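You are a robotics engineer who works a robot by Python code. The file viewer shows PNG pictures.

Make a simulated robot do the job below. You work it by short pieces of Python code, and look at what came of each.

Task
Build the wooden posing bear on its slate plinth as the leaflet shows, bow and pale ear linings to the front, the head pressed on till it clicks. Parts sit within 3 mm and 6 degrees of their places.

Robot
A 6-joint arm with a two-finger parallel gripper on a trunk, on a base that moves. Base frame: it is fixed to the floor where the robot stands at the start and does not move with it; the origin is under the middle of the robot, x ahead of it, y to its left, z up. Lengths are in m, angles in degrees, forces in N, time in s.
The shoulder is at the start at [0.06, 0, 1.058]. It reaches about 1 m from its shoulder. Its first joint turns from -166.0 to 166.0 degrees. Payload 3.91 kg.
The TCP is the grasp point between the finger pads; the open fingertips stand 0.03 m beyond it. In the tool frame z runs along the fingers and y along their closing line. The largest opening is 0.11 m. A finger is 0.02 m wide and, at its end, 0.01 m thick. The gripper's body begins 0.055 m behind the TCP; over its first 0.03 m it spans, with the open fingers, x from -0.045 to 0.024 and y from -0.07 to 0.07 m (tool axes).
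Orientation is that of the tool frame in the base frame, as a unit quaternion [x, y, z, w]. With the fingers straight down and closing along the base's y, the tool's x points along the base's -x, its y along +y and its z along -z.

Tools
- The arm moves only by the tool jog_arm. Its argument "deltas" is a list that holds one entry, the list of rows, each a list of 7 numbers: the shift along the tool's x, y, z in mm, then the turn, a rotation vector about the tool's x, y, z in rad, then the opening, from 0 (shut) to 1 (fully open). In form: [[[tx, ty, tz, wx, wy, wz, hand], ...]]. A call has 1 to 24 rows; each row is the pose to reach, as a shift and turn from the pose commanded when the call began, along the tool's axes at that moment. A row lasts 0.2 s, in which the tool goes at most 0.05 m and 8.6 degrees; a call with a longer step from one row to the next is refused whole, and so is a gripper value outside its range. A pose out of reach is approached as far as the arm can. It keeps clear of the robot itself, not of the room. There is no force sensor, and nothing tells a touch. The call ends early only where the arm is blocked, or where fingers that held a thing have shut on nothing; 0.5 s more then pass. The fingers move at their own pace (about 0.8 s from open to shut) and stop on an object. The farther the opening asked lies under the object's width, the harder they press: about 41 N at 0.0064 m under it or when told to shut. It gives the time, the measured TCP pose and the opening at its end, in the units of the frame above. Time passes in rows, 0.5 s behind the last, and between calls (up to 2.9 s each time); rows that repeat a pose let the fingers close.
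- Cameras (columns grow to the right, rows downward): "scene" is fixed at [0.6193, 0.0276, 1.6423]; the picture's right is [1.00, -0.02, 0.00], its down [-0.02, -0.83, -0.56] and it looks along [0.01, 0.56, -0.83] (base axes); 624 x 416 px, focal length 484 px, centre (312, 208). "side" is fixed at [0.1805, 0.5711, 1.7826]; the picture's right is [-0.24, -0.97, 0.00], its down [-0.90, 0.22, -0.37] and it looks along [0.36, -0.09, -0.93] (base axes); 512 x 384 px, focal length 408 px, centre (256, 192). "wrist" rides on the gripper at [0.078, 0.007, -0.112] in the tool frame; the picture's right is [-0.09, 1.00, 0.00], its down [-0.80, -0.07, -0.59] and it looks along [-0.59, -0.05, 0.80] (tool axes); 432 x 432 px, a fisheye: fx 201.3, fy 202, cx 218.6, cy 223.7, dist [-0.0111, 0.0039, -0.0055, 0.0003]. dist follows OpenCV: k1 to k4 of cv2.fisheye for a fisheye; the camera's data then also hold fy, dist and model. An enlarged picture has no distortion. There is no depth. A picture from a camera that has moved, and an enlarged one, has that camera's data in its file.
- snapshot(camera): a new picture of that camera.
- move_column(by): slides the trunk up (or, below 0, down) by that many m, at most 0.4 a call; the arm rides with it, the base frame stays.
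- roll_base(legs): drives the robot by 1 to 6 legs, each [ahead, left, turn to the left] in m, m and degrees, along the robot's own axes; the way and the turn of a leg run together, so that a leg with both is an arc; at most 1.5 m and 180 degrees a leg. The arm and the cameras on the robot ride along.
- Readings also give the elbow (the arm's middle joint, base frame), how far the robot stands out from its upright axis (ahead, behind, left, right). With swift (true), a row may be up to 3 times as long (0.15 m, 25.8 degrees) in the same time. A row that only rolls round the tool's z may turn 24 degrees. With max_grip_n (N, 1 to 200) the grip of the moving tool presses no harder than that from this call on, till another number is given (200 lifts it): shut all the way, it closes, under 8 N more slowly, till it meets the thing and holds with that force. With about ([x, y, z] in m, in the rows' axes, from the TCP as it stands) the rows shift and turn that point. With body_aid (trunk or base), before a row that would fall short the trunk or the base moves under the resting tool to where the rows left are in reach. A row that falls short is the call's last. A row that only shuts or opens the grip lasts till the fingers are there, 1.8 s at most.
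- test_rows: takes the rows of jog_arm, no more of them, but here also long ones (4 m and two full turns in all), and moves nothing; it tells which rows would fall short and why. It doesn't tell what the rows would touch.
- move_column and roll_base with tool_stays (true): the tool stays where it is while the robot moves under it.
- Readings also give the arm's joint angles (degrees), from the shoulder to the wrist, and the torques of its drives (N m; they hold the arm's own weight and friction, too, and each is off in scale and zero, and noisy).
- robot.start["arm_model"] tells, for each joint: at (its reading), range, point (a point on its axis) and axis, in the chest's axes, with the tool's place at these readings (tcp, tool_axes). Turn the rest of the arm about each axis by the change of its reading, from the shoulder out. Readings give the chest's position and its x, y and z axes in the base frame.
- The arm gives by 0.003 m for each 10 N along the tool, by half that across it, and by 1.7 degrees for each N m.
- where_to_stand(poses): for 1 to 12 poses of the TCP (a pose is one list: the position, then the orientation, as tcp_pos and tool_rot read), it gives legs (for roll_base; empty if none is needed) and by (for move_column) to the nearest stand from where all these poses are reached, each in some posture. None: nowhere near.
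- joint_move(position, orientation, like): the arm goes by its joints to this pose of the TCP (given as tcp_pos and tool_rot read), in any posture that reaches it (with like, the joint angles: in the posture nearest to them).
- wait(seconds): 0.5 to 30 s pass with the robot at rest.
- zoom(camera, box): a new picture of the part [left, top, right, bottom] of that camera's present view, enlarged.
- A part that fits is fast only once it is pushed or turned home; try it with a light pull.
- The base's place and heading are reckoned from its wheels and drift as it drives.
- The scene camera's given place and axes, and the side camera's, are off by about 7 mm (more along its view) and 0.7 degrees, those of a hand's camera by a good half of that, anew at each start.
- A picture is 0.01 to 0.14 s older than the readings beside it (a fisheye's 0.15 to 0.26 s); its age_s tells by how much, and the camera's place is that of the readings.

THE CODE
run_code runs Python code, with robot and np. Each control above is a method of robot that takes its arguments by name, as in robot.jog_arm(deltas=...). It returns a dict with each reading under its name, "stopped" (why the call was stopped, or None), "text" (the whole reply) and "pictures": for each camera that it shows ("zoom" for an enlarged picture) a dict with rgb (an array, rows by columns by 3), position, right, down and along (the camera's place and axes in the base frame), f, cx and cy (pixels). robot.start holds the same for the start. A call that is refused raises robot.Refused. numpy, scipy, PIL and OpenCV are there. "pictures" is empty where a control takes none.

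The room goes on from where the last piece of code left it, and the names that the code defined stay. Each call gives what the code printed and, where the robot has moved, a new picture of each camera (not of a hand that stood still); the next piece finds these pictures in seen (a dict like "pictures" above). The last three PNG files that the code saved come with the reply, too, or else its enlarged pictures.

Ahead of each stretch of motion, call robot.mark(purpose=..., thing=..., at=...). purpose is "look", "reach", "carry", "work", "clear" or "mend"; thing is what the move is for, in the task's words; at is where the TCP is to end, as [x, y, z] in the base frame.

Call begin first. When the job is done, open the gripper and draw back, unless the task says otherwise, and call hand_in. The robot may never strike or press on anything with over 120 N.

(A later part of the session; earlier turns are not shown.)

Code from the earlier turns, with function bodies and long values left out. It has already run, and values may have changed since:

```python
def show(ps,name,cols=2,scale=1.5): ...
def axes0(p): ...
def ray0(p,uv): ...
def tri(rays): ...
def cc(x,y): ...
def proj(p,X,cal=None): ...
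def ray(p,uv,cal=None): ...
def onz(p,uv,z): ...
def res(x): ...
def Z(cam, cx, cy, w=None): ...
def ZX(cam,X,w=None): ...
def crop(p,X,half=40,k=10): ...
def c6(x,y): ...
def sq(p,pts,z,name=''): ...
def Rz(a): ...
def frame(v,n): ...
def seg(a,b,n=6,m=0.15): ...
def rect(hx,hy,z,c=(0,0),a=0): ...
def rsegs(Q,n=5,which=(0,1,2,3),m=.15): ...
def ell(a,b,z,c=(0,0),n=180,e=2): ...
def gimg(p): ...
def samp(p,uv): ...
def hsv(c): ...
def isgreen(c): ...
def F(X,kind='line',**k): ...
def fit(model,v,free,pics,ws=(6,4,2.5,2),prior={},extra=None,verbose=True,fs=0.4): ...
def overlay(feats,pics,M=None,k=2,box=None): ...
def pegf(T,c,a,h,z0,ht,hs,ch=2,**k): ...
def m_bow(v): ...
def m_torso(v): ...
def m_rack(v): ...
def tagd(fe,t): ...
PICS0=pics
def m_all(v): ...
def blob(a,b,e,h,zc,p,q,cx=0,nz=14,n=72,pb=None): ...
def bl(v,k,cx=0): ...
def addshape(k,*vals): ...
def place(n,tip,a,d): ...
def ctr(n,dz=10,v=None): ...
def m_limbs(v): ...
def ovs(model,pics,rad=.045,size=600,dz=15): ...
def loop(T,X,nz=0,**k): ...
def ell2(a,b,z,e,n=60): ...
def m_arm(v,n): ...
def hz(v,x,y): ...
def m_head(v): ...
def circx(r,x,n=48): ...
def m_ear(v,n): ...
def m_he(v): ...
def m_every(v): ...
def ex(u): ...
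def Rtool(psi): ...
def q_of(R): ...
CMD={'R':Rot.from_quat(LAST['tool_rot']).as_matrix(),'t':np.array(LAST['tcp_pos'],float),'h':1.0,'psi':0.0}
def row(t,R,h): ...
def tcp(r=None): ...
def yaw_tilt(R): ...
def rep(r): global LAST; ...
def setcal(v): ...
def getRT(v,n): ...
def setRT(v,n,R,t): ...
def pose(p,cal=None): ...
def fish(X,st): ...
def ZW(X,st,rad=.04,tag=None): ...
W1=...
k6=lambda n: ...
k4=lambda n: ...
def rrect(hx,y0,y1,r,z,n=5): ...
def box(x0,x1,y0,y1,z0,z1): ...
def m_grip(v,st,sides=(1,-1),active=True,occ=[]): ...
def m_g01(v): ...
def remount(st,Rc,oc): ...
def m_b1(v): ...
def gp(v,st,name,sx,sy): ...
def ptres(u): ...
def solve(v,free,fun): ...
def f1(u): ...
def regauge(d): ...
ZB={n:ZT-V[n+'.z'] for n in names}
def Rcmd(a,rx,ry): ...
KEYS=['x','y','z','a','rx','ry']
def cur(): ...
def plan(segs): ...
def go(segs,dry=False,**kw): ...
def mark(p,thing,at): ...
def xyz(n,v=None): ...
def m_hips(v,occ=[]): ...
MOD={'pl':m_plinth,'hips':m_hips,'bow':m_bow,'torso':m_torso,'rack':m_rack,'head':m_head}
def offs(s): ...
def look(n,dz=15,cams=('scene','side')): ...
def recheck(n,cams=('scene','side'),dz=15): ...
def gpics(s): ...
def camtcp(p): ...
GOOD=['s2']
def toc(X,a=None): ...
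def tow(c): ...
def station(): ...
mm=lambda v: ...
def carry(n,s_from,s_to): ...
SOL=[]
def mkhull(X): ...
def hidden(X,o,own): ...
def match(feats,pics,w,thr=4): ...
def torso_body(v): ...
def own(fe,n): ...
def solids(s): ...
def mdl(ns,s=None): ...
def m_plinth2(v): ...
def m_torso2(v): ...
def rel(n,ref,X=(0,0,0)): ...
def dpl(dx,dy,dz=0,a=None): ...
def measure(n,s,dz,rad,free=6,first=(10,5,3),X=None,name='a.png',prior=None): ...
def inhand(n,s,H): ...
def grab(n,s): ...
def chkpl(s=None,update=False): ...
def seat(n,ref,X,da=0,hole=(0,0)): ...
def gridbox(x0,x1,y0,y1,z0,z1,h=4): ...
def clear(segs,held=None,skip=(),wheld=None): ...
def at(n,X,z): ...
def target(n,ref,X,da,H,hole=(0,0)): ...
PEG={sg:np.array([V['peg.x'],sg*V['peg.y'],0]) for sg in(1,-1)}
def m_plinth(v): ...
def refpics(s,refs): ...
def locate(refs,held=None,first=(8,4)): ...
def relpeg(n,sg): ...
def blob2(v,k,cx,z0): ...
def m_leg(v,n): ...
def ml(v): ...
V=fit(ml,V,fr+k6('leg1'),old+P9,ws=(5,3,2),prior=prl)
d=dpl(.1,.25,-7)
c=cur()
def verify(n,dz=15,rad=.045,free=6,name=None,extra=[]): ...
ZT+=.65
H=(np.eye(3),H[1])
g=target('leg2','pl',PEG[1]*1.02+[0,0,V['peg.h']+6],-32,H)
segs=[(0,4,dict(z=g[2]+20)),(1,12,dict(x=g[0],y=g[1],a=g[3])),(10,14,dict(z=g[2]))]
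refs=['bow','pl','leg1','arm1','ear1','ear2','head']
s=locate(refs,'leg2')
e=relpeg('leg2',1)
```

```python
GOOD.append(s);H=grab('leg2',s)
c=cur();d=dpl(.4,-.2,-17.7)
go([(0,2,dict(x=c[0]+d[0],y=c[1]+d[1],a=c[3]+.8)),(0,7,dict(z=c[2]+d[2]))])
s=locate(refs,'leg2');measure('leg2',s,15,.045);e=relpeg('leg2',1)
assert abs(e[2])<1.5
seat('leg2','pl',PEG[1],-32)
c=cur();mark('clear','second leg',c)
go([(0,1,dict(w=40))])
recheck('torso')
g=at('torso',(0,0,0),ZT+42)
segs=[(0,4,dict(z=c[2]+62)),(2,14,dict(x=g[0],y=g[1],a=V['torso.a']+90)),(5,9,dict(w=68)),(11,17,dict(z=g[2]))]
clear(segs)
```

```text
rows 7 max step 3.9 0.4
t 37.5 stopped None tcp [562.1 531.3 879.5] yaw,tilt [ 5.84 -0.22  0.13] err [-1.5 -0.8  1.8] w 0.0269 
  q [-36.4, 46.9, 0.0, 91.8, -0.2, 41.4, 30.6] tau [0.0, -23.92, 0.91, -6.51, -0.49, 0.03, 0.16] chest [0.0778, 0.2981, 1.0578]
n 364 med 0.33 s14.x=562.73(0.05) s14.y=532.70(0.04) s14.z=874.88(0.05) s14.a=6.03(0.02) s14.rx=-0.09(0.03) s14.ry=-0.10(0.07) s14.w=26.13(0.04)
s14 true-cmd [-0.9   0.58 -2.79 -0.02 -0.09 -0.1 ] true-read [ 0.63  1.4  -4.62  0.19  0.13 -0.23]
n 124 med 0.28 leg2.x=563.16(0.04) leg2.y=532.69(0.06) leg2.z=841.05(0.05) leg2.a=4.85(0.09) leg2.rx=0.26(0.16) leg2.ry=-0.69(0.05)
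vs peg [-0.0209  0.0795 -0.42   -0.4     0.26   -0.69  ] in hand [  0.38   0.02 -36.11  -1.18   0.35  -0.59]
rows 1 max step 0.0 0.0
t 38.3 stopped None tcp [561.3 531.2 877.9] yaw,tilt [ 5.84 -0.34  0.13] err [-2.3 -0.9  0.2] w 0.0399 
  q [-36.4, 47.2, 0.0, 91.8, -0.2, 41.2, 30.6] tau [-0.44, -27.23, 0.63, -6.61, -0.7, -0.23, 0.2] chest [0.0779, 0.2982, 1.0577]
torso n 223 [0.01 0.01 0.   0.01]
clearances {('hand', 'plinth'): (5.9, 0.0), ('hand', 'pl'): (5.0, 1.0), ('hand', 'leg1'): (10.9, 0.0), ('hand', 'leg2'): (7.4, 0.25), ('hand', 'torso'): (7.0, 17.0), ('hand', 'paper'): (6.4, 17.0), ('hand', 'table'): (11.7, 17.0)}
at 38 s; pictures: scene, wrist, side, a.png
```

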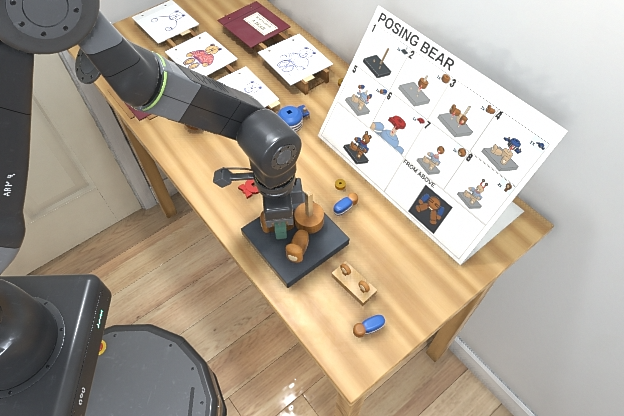

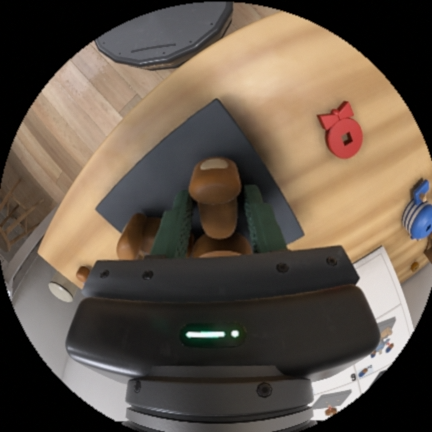

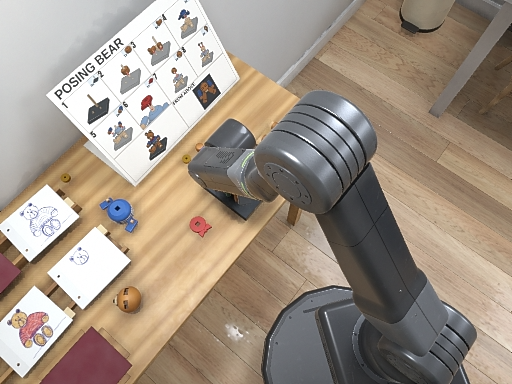

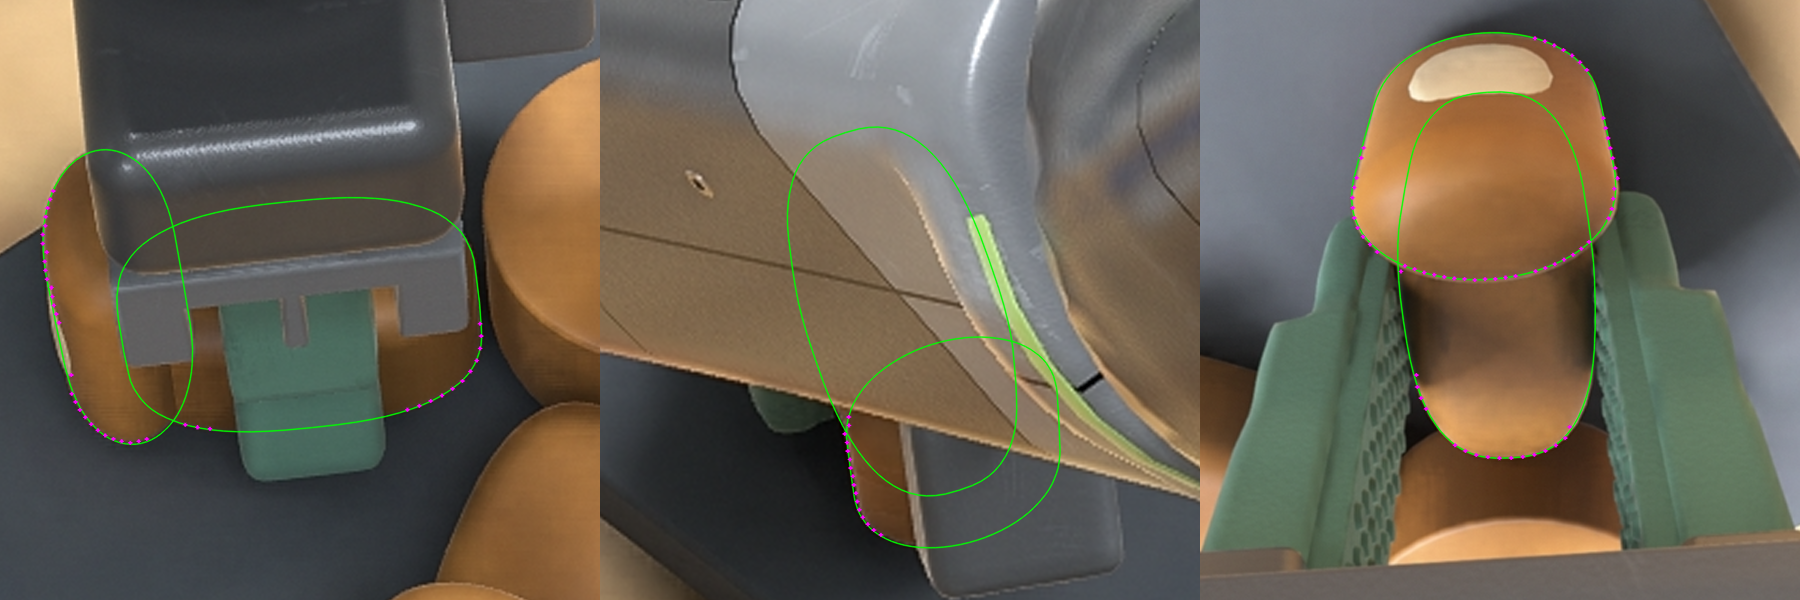

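```python
tp=[p for p in PICS0+W1 if p['tag']=='torso']
zz=np.arange(-3,28,.25);T=frame(V,'torso');dirn=Rz(-V['torso.a'])@np.array([0,-1.,0])
b=samp(tp[0],proj(tp[0],T(dirn*28.6+zz[:,None]*[0,0,1])));b=(b[:,0]-b[:,2])>-30
ze=zz[1:][b[1:]!=b[:-1]];print(ze)
ze=ze[-6:]
for i,z in enumerate(ze): V['ts.z%d'%i]=z
V['ts.r']=28.6
def m_torso2(v):
    fe=m_torso(v);T=frame(v,'torso')
    for f in fe[5:]: f['own']='tpeg'
    return fe+[loop(T,ell(v['ts.r'],v['ts.r'],v['ts.z%d'%i],n=48),nt=.15) for i in range(6)]
MOD['torso']=m_torso2
SOL[:]=[x for x in SOL if x[0] in('tpeg','torso')]
V=fit(mdl(['torso']),V,[k for k in V if k.startswith('ts.')],tp,ws=(2,1.5))
mark('reach','torso',g)
go(segs)
s=locate(['torso','head','bow'],first=(12,6,3))
print('torso in hand',rel('torso',s,(0,0,ZB['torso'])))
chkpl();verify('leg2',name='a.png')
show(overlay(m_torso2(V)+m_grip(V,s),[locate.pics[0]]+locate.pics[-2:],None,1),'b.png',3,1)
```

```text
[-0.5   0.    5.5   8.5  13.75 16.75 21.75]
n 677 med 0.1 ts.z0=1.24(0.08) ts.z1=5.42(0.08) ts.z2=9.30(0.08) ts.z3=13.53(0.07) ts.z4=17.38(0.07) ts.z5=21.63(0.07) ts.r=28.99(0.03)
rows 17 max step 37.5 3.9
t 42.1 stopped None tcp [580.6 820.4 859.7] yaw,tilt [36.47  0.18  0.18] err [-0.2 -1.3  0.1] w 0.068 
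  q [-55.0, 67.6, 0.0, 48.2, 0.2, 64.2, 18.4] tau [-0.86, -37.09, 0.76, -9.84, -0.81, -0.24, 0.18] chest [0.077, 0.2996, 1.058]
n 413 med 0.15 s15.x=581.26(0.02) s15.y=826.00(0.02) s15.z=855.91(0.05) s15.a=36.19(0.03) s15.rx=0.15(0.06) s15.ry=0.09(0.05) s15.w=67.66(0.07)
s15 true-cmd [ 0.47  4.34 -3.72 -0.16  0.15  0.09] true-read [ 0.66  5.6  -3.79 -0.28 -0.03 -0.09]
torso in hand [ -0.68   0.73 -41.35 -89.84   0.09  -0.15]
plinth moved [-0.   -0.05  0.   -0.  ] n 340
leg2 vs seat [-0.17 -0.26 -0.07 -0.35  0.41 -0.14] n 159
at 42 s; pictures: scene, wrist, side, a.png, b.png
```

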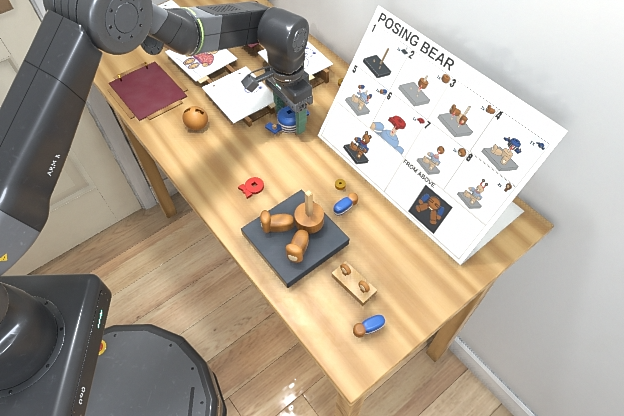

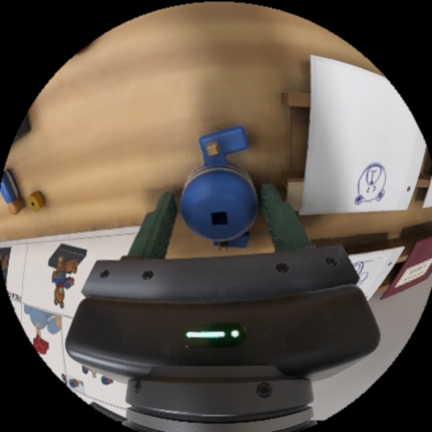

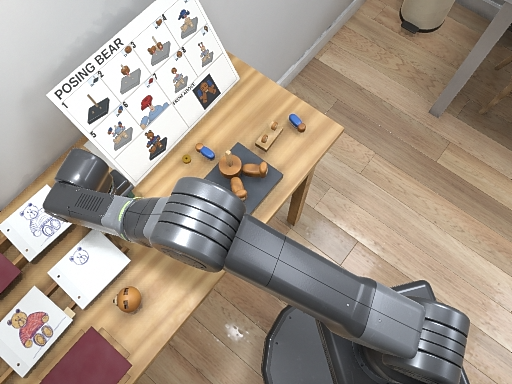

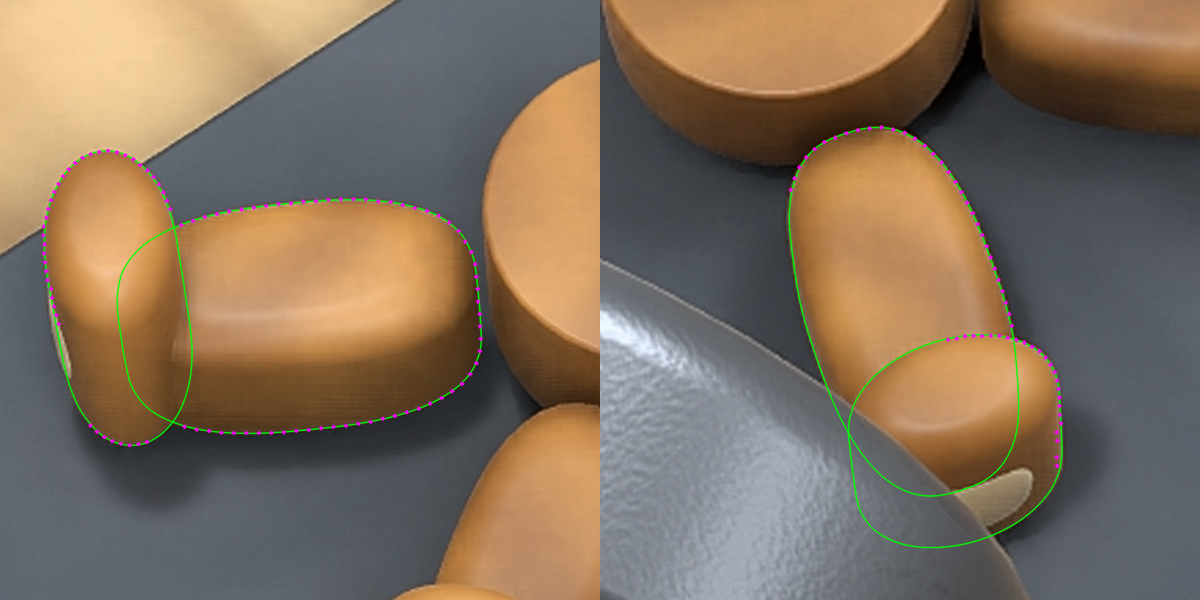

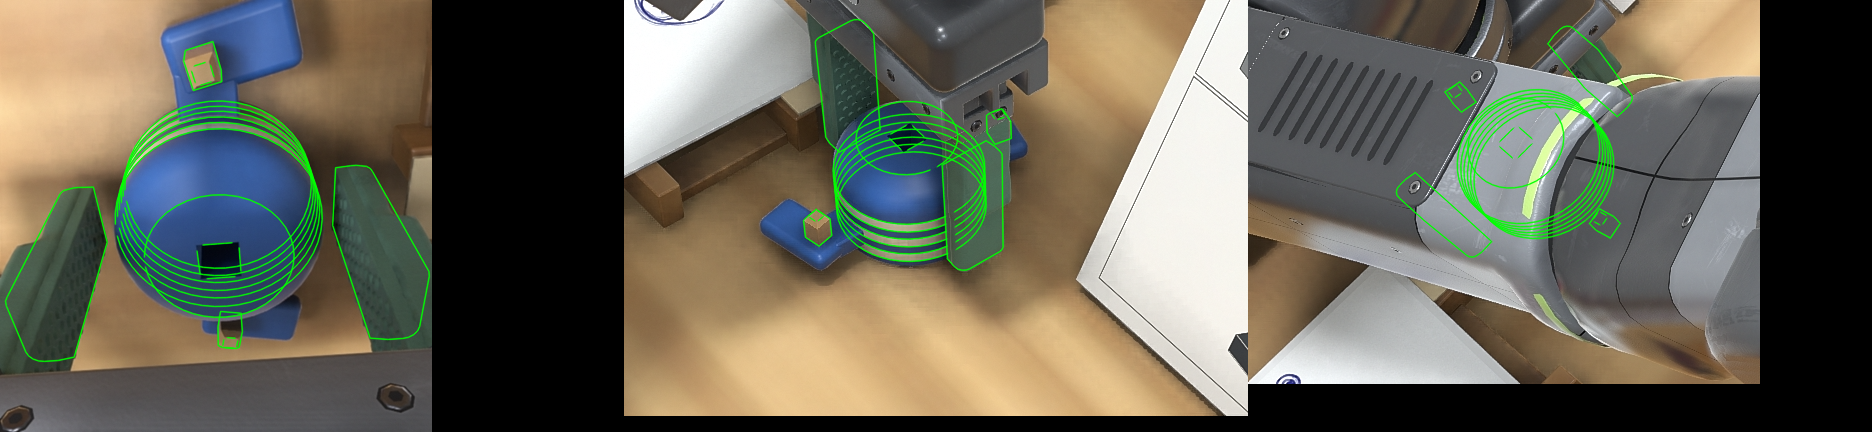

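```python
def plan(segs):
    n=int(np.ceil(max(s[1] for s in segs)));tt=np.arange(1,n+1.)
    c=np.r_[cur(),CMD['h']*110];Q=np.tile(c,(n,1))
    for a,b,dd in segs:
        u=np.clip((tt-a)/(b-a),0,1);s=u if dd.get('lin') else (1-np.cos(np.pi*u))/2
        if dd.get('trap'):
            r=dd['trap']/(b-a);s=np.where(u<r,u**2/(2*r),np.where(u>1-r,1-r-(1-u)**2/(2*r),u-r/2))/(1-r)
        for i,k in enumerate(KEYS+['w']):
            if k in dd:
                Q[:,i]+=(dd[k]-c[i])*s;c[i]=dd[k]
    return Q
GOOD.append(s);H=grab('torso',s);H[1][1]=0;H=(Rz(-89.9),H[1])
g=target('torso','pl',[0,0,V['post.h']+7],0,H);print(g)
segs=[(0,8,dict(z=g[2]+15)),(2,14,dict(x=g[0],y=g[1])),(2,15,dict(a=g[3],trap=2)),(13,17,dict(z=g[2]))]
clear(segs,'torso',wheld=55)
go([(0,1,dict(w=0))],max_grip_n=25)
mark('carry','torso onto the post',g-[0,0,75,0,0,0])
go(segs)
refs=['pl','leg1','arm1','ear1','ear2','arm2']
s=locate(refs,'torso');measure('torso',s,15,.055)
e=rel('torso','pl',(0,0,ZB['torso']));print('vs plinth',e,'in hand',rel('torso',s,(0,0,ZB['torso'])))
```

```text
[619.6041 537.3383 991.6956 127.1501   0.       0.    ]
clearances {('hand', 'paper'): (7.2, 0.0), ('hand', 'table'): (11.0, 0.0), ('held', 'table'): (-0.0, 0.0)}
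rows 1 max step 0.0 0.0
t 43.2 stopped None tcp [579.4 820.7 859.6] yaw,tilt [36.62 -0.15  0.29] err [-1.4 -1.  -0. ] w 0.0556 
  q [-55.1, 67.6, 0.0, 48.3, -0.1, 64.2, 18.7] tau [0.16, -36.79, 0.58, -10.3, -0.8, -0.14, 0.19] chest [0.0769, 0.2996, 1.058]
rows 17 max step 38.1 8.3
t 47.0 stopped None tcp [618.6 536.2 992.3] yaw,tilt [126.92   0.26  -0.  ] err [-1.  -1.1  0.6] w 0.0556 
  q [-33.2, 40.7, 0.0, 78.4, 0.1, 61.0, -93.8] tau [-0.36, -27.11, 0.45, -10.35, -0.8, -0.31, 0.2] chest [0.0781, 0.2988, 1.0575]
n 759 med 0.19 s16.x=619.10(0.04) s16.y=538.79(0.05) s16.z=989.72(0.04) s16.a=126.97(0.01) s16.rx=0.25(0.01) s16.ry=0.12(0.02) s16.w=55.71(0.06)
s16 true-cmd [-0.5   1.45 -1.98 -0.18  0.25  0.12] true-read [ 0.5   2.59 -2.58  0.05 -0.01  0.12]
n 364 med 0.21 torso.x=619.71(0.04) torso.y=537.58(0.04) torso.z=952.43(0.03) torso.a=36.60(0.04) torso.rx=0.22(0.07) torso.ry=-0.09(0.09)
vs plinth [ -0.2   -0.21 110.23  -0.65   0.22  -0.09] in hand [ -1.23   0.07 -40.31 -90.37   0.35  -0.34]
at 47 s; pictures: scene, wrist, side, a.png
```

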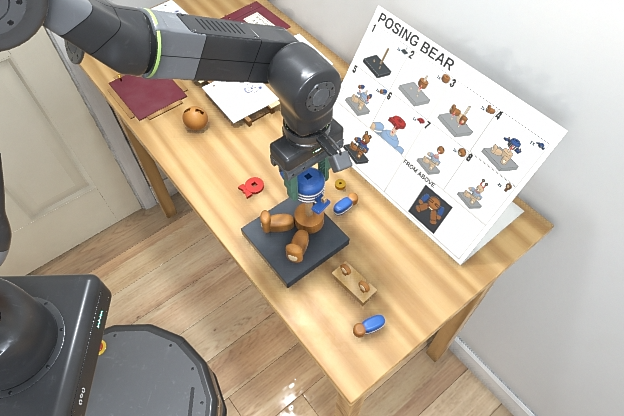

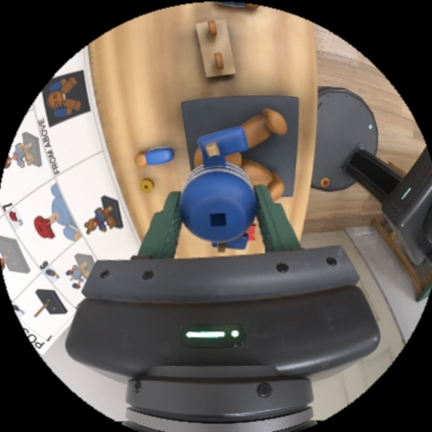

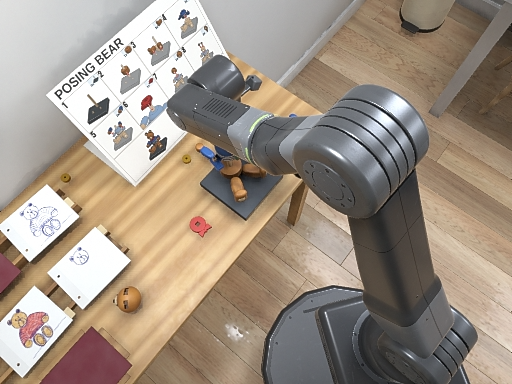

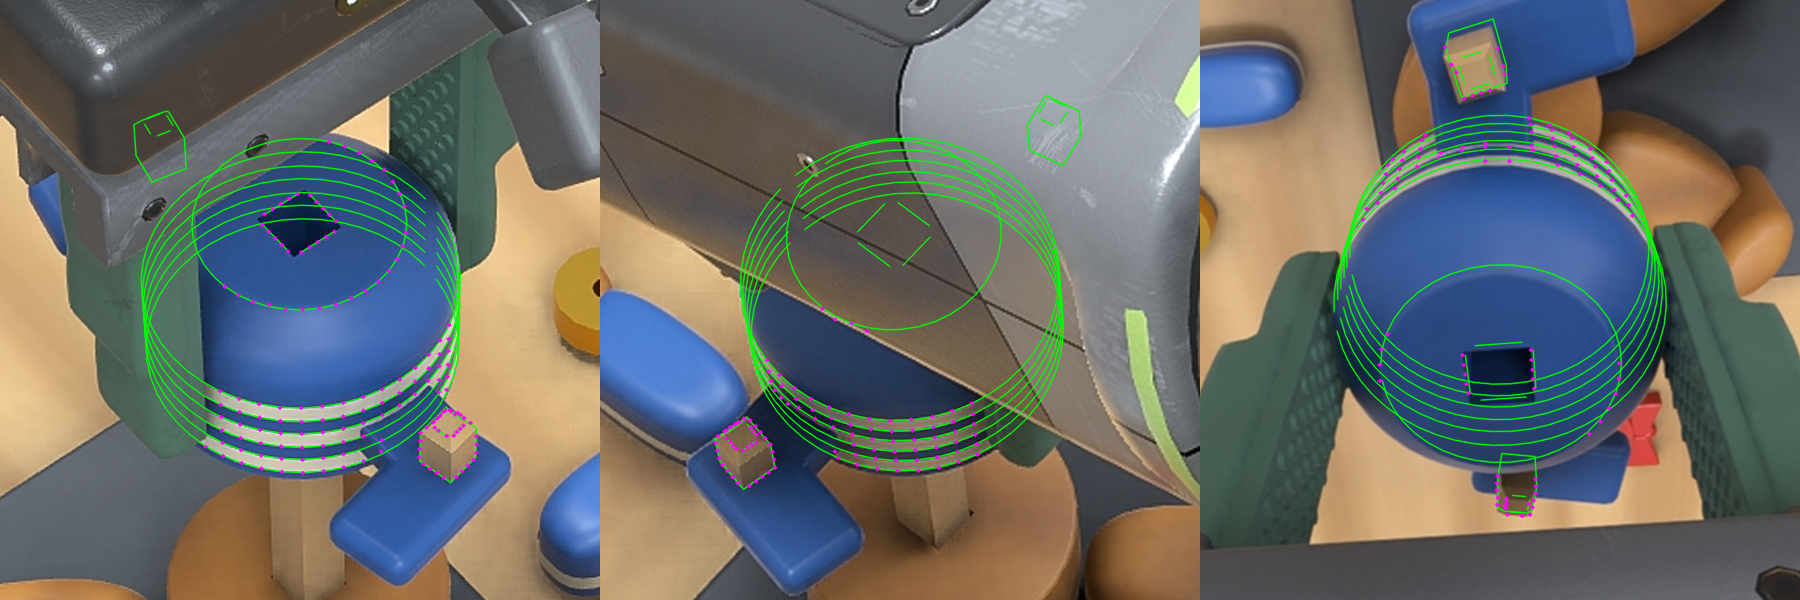

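```python
s=locate(refs,'torso');measure('torso',s,15,.055)
e=rel('torso','pl',(0,0,ZB['torso']));print('vs plinth',e,'in hand',rel('torso',s,(0,0,ZB['torso'])))
u=fit(mdl(['torso']),V,k6('torso'),measure.pics[2:],ws=(8,4,2));setcal(V)
fe=mdl(refs,s)(V);ps=locate.pics
show(overlay(fe,ps,match(fe,ps,2),1),'b.png',3,1)
```

```text
n 761 med 0.19 s17.x=619.11(0.05) s17.y=538.77(0.05) s17.z=989.71(0.04) s17.a=126.97(0.01) s17.rx=0.25(0.01) s17.ry=0.12(0.02) s17.w=55.62(0.06)
s17 true-cmd [-0.5   1.43 -1.98 -0.18  0.25  0.12] true-read [ 0.51  2.57 -2.59  0.05 -0.01  0.12]
n 369 med 0.22 torso.x=619.70(0.04) torso.y=537.59(0.04) torso.z=952.44(0.03) torso.a=36.62(0.04) torso.rx=0.25(0.07) torso.ry=-0.10(0.09)
vs plinth [ -0.2   -0.19 110.24  -0.63   0.25  -0.1 ] in hand [ -1.2    0.06 -40.29 -90.35   0.37  -0.34]
n 180 med 0.12 torso.x=619.32(0.04) torso.y=538.45(0.04) torso.z=952.51(0.06) torso.a=36.73(0.03) torso.rx=0.10(0.06) torso.ry=0.10(0.09)
at 47 s; pictures: a.png, b.png
```

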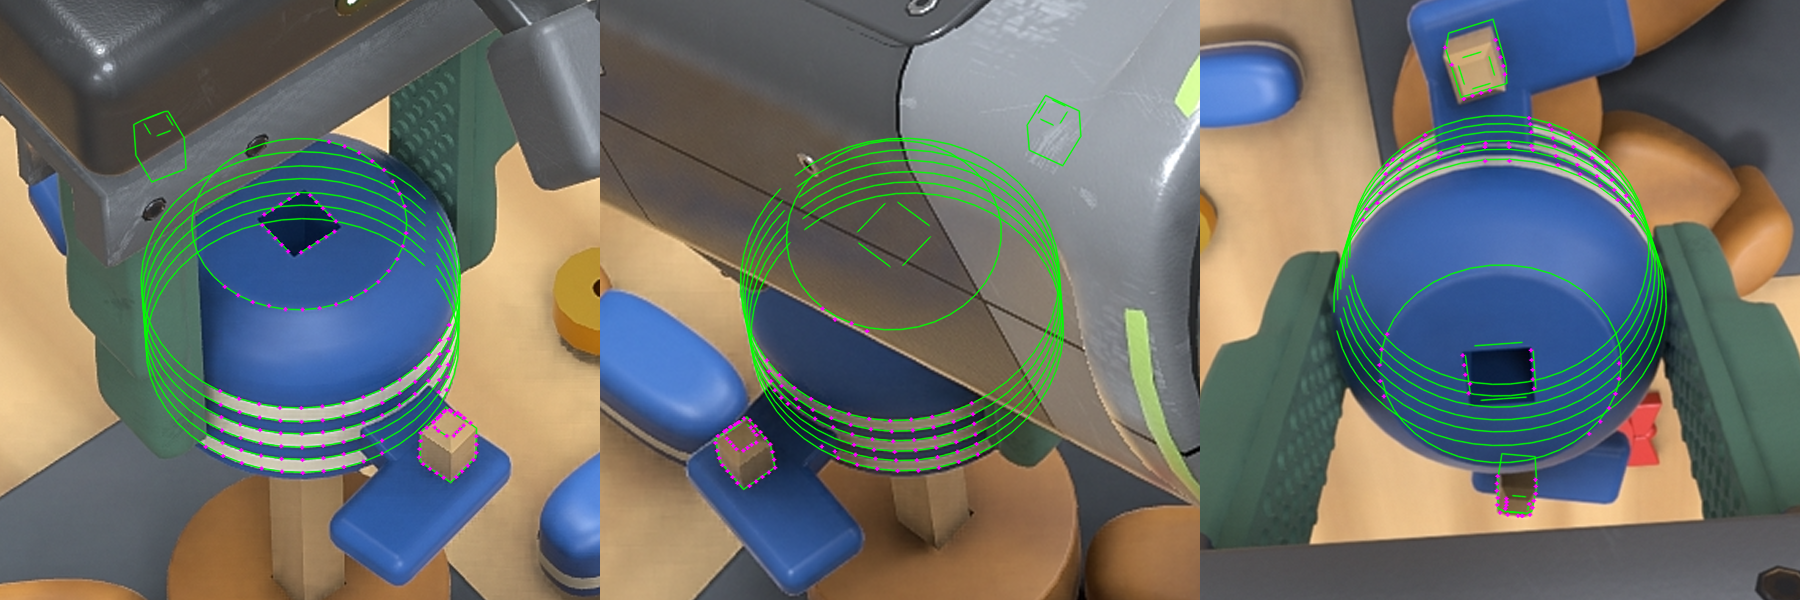

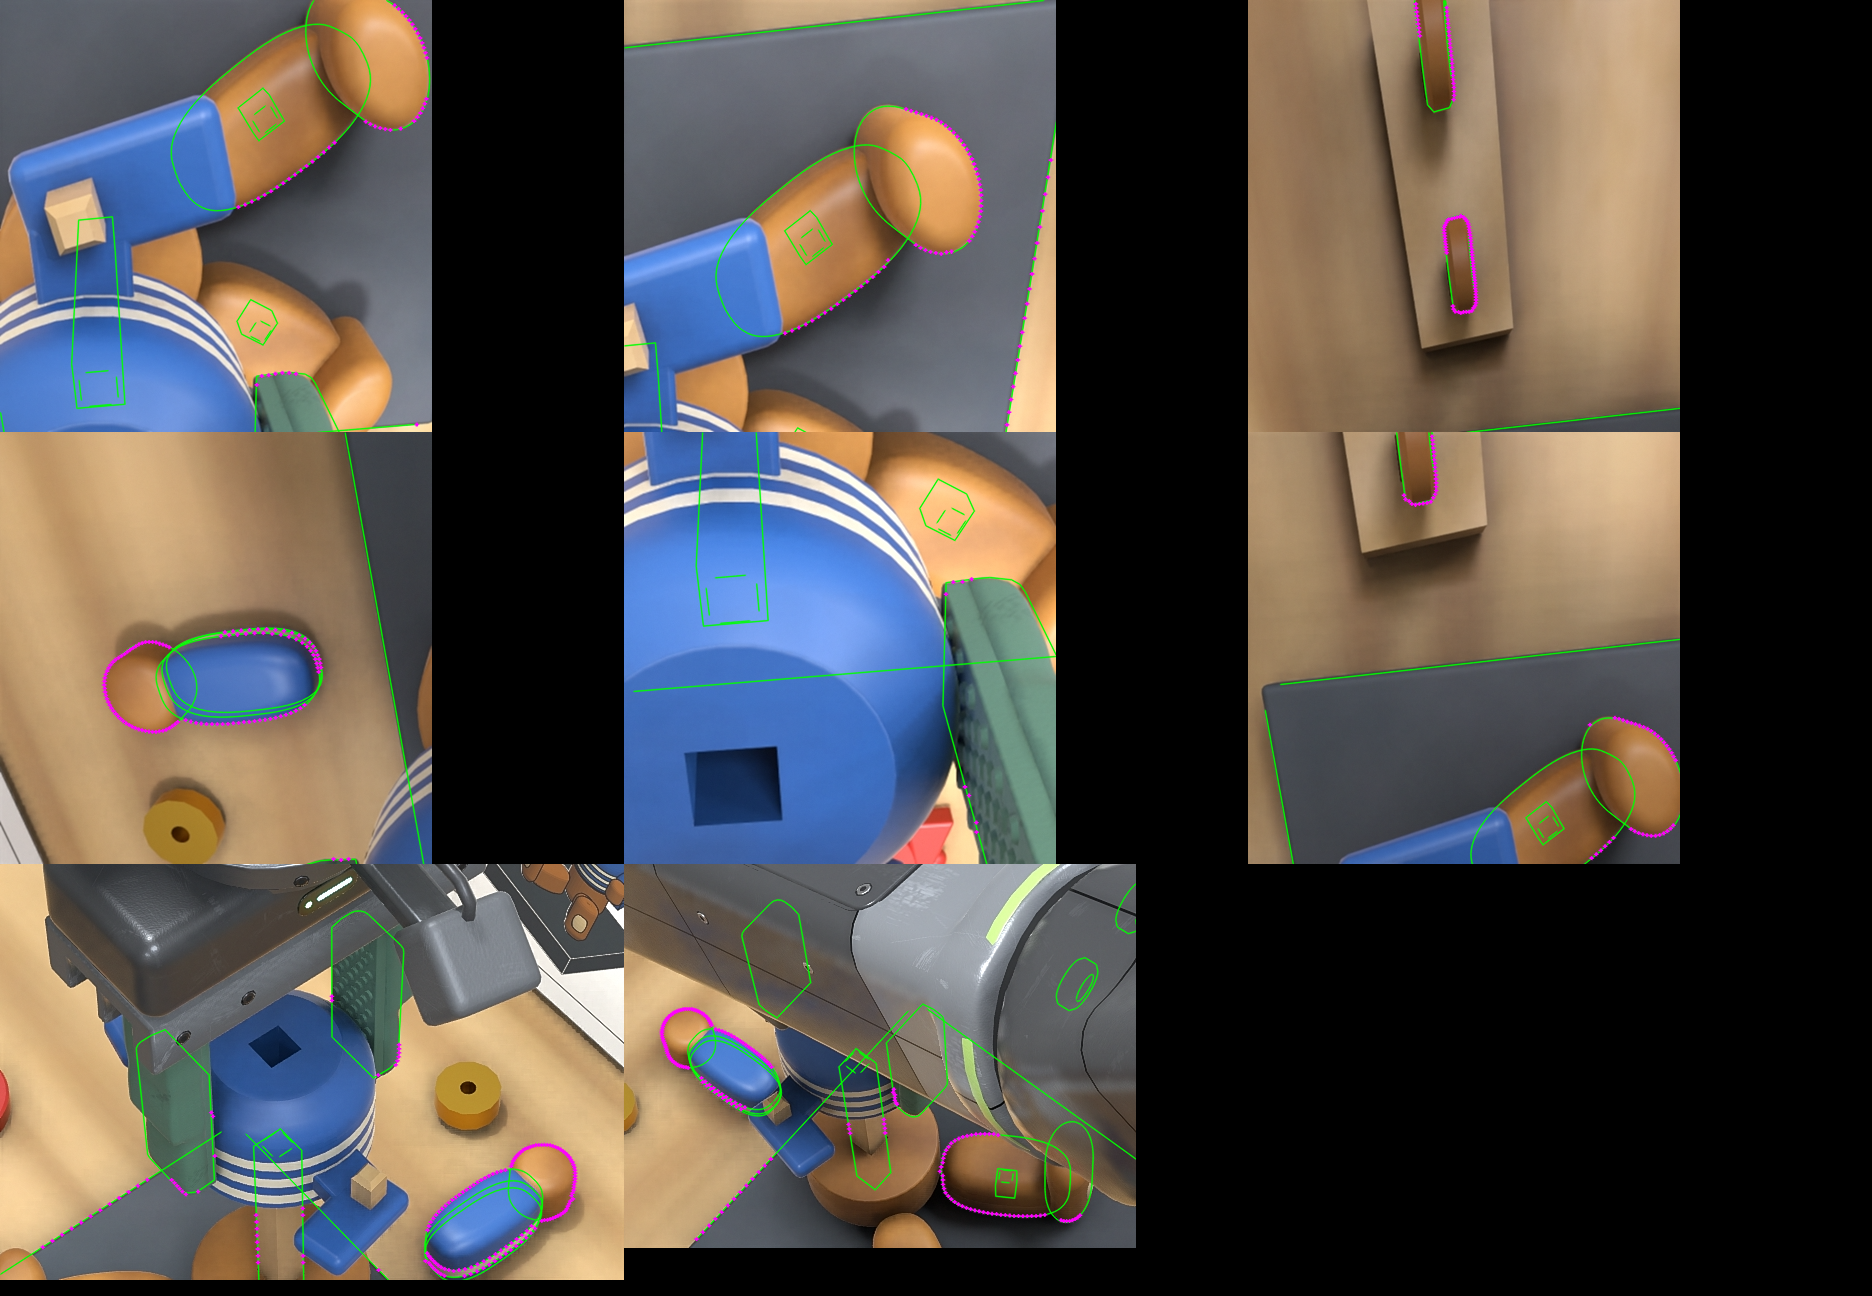

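```python
def joint(n,s,refs,dz=15,rad=.045,name='a.png',X=None,prior=None):
    c=ctr(n,dz) if X is None else frame(V,n)(X)
    ph=measure.pics;pr_={s+'.rx':(CMD['rx'],.15),s+'.ry':(CMD['ry'],.15)};pr_.update(prior or {})
    for p in ph: p['tag']='held'
    m=lambda v:mdl(refs,s)(v)+tagd(mdl([n])(v),'held')
    V.update(fit(m,V,k6(s)+k6(n),ph+locate.pics,ws=(8,4),prior=pr_,fs=2,verbose=False))
    V.update(fit(m,V,k6(s)+k6(n),ph+locate.pics,ws=(3,2),prior=pr_));setcal(V);offs(s)
    if name: show(overlay(MOD[n](V),ph,fit.M,box=(c,rad,600)),name,3,1)
for n,d in(('leg1',[0.2,-0.36,0.06,0.34]),('leg2',[-.17,-.26,-.07,-.35]),('hips',[-.03,-.54,-.1,0])):
    for k,x in zip(k4(n),d): V[k]+=x
joint('torso',s,refs,name=None)
GOOD.append(s);H=grab('torso',s)
HH=V['hips.h']-ZB['hips'];print(HH)
c=cur();d=dpl(.2,.15,-(110.24-HH+.6))
go([(0,2,dict(x=c[0]+d[0],y=c[1]+d[1],a=c[3]+.55)),(0,13,dict(z=c[2]+d[2]))])
s=locate(refs,'torso');measure('torso',s,15,.055,name=None);joint('torso',s,refs,rad=.055)
e=rel('torso','pl',(0,0,ZB['torso']));print('vs plinth',e,'in hand',rel('torso',s,(0,0,ZB['torso'])));chkpl()
```

```text
n 1741 med 0.15 s17.x=619.46(0.02) s17.y=537.74(0.02) s17.z=989.75(0.03) s17.a=127.02(0.01) s17.rx=0.16(0.01) s17.ry=-0.20(0.01) torso.x=619.59(0.03) torso.y=537.65(0.03) torso.z=952.48(0.03) torso.a=36.77(0.03) torso.rx=0.44(0.04) torso.ry=-0.04(0.07)
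s17 true-cmd [-0.14  0.4  -1.95 -0.13  0.16 -0.2 ] true-read [ 0.86  1.54 -2.55  0.09 -0.1  -0.2 ]
34.77047115604735
rows 13 max step 9.0 0.3
t 49.9 stopped None tcp [618.4 536.2 916.5] yaw,tilt [127.28   0.2   -0.15] err [-1.3 -1.4 -0.2] w 0.0556 
  q [-33.2, 47.3, 0.0, 81.2, 0.1, 51.6, -94.3] tau [0.03, -27.82, 0.94, -8.84, -0.99, -0.34, 0.16] chest [0.078, 0.299, 1.0575]
n 813 med 0.19 s18.x=619.39(0.02) s18.y=537.78(0.02) s18.z=914.42(0.02) s18.a=127.50(0.01) s18.rx=0.25(0.01) s18.ry=-0.09(0.02) s18.w=55.00(0.05)
s18 true-cmd [-0.28  0.2  -2.26 -0.2   0.25 -0.09] true-read [ 0.99  1.58 -2.08  0.22  0.05  0.07]
n 364 med 0.28 torso.x=619.38(0.04) torso.y=537.71(0.03) torso.z=876.96(0.03) torso.a=37.40(0.04) torso.rx=0.76(0.07) torso.ry=0.10(0.09)
n 1596 med 0.19 s18.x=619.47(0.01) s18.y=537.68(0.01) s18.z=914.43(0.02) s18.a=127.49(0.01) s18.rx=0.25(0.01) s18.ry=-0.17(0.01) torso.x=619.46(0.04) torso.y=537.63(0.04) torso.z=876.91(0.03) torso.a=37.35(0.04) torso.rx=0.58(0.06) torso.ry=0.09(0.09)
s18 true-cmd [-0.2   0.1  -2.25 -0.21  0.25 -0.17] true-read [ 1.07  1.48 -2.07  0.21  0.05 -0.02]
vs plinth [-0.37  0.   34.71  0.09  0.58  0.09] in hand [ -0.13  -0.14 -40.53 -90.14   0.41  -0.16]
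plinth moved [ 0.03 -0.06  0.   -0.03] n 89
at 50 s; pictures: scene, wrist, side, a.png
```

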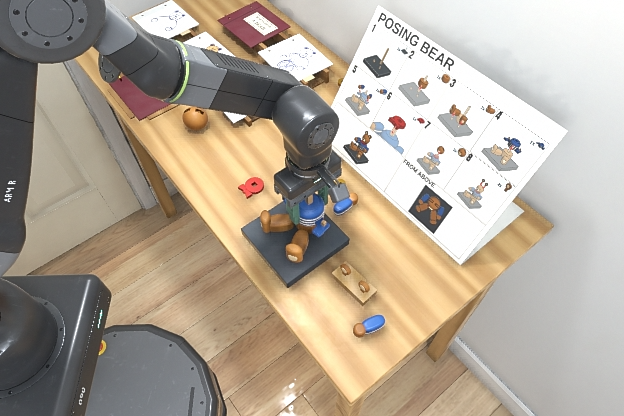

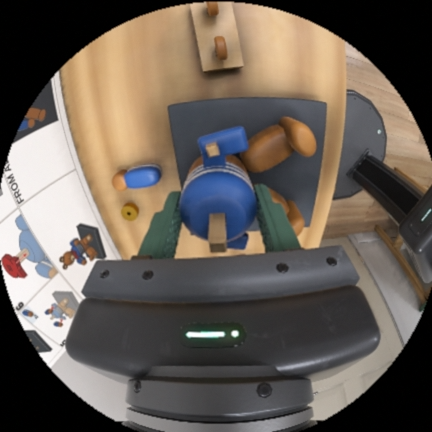

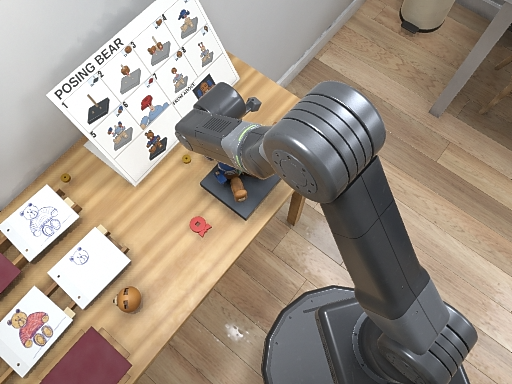

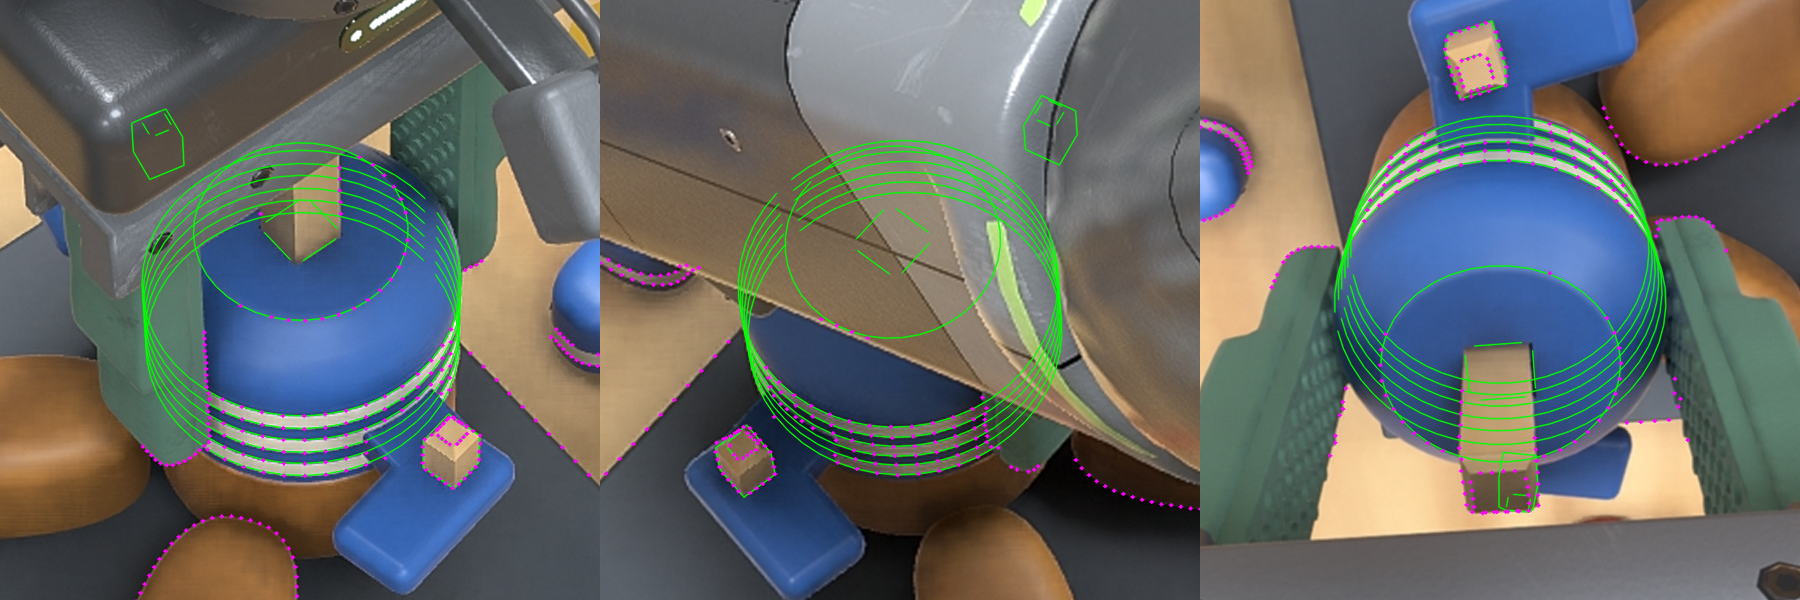

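```python
GOOD.append(s)
c=cur();mark('clear','torso',c)
recheck('arm1',('scene',))
go([(0,1,dict(w=72))])
AC=(V['sl.ra']+V['pw.x']-V['pw.ra'])/2;print(AC)
g=at('arm1',(AC,3,0),ZT+36)
segs=[(0,4,dict(z=c[2]+70)),(3,12,dict(x=g[0],y=g[1],a=V['arm1.a']+90)),(7,15,dict(z=g[2]))]
clear(segs)
```

```text
arm1 n 114 [-0.05  0.02  0.    0.02]
rows 1 max step 0.0 0.0
t 50.6 stopped None tcp [618.6 536.1 916.5] yaw,tilt [127.28   0.31  -0.1 ] err [-1.1 -1.5 -0.2] w 0.0713 
  q [-33.2, 47.3, 0.0, 81.1, 0.0, 51.7, -94.3] tau [-0.07, -29.17, 0.74, -7.99, -0.74, -0.28, 0.23] chest [0.0782, 0.2989, 1.0575]
-7.425647996881322
clearances {('hand', 'hips'): (14.2, 0.0), ('hand', 'torso'): (8.9, 1.0), ('hand', 'arm1'): (7.4, 15.0), ('hand', 'table'): (5.7, 15.0)}
at 51 s; pictures: scene, wrist, side, 359_zoom.png
```

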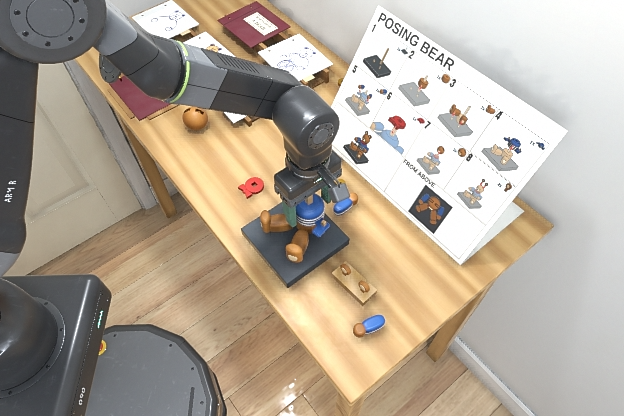

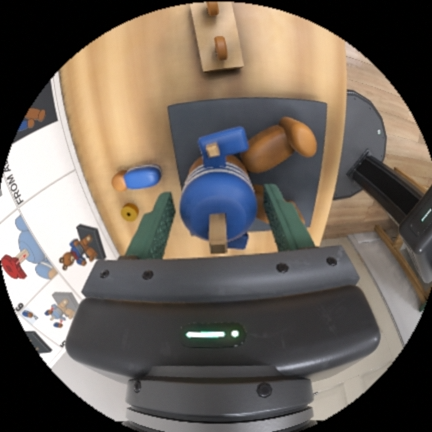

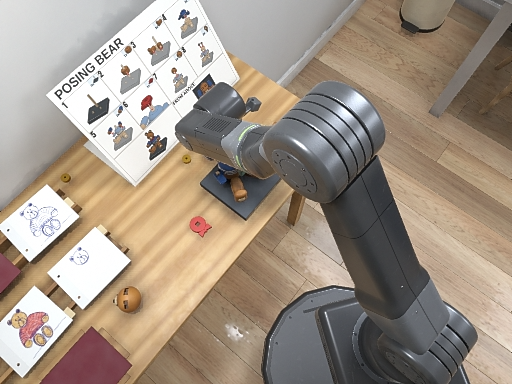

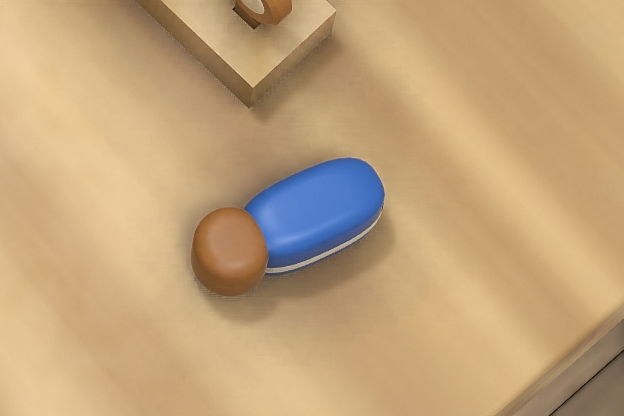

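```python
mark('reach','first arm',g)
go(segs)
s=station();solids(s)
GP=gpics(s);WA=[ZW(frame(V,'arm1')((AC,0,10)),s,.042,'arm1')]
pr_={s+'.rx':(.2,.1),s+'.ry':(-.1,.1)}
V=fit(mdl(['arm1'],s),V,k6(s)[:3],WA+GP,ws=(14,8,4),fs=1.5,verbose=False)
V=fit(mdl(['arm1'],s),V,k6(s),WA+GP,ws=(3,2),prior=pr_);offs(s)
print('arm in hand',rel('arm1',s,(AC,0,ZB['arm1'])))
chkpl();u=verify('torso',name='a.png',rad=.055)
fe=mdl(['arm1'],s)(V)
show(overlay(fe,WA+GP,match(fe,WA+GP,2),box=(frame(V,'arm1')((AC,0,10)),.05,600)),'b.png',3,1)
```

```text
rows 15 max step 39.2 2.5
t 54.0 stopped None tcp [715.  335.9 855.1] yaw,tilt [113.51  -0.03  -0.16] err [-2.5 -1.3  1.7] w 0.0713 
  q [-10.1, 57.2, 0.0, 73.4, 0.1, 49.3, -103.5] tau [0.01, -31.63, 0.79, -9.05, -0.72, -0.25, 0.21] chest [0.0777, 0.2972, 1.0582]
n 290 med 0.18 s19.x=717.98(0.04) s19.y=334.30(0.05) s19.z=851.32(0.06) s19.a=113.73(0.05) s19.rx=0.22(0.08) s19.ry=-0.01(0.10)
s19 true-cmd [ 0.47 -2.86 -2.1   0.27  0.22 -0.01] true-read [ 2.98 -1.6  -3.78  0.22  0.25  0.15]
arm in hand [ -3.03  -0.71 -36.75 -90.27  -0.01  -0.22]
plinth moved [ 0.07 -0.06  0.   -0.03] n 161
torso vs seat [-0.16 -0.08  0.3  -0.1  -0.63 -0.24] n 214
at 54 s; pictures: scene, wrist, side, a.png, b.png
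```

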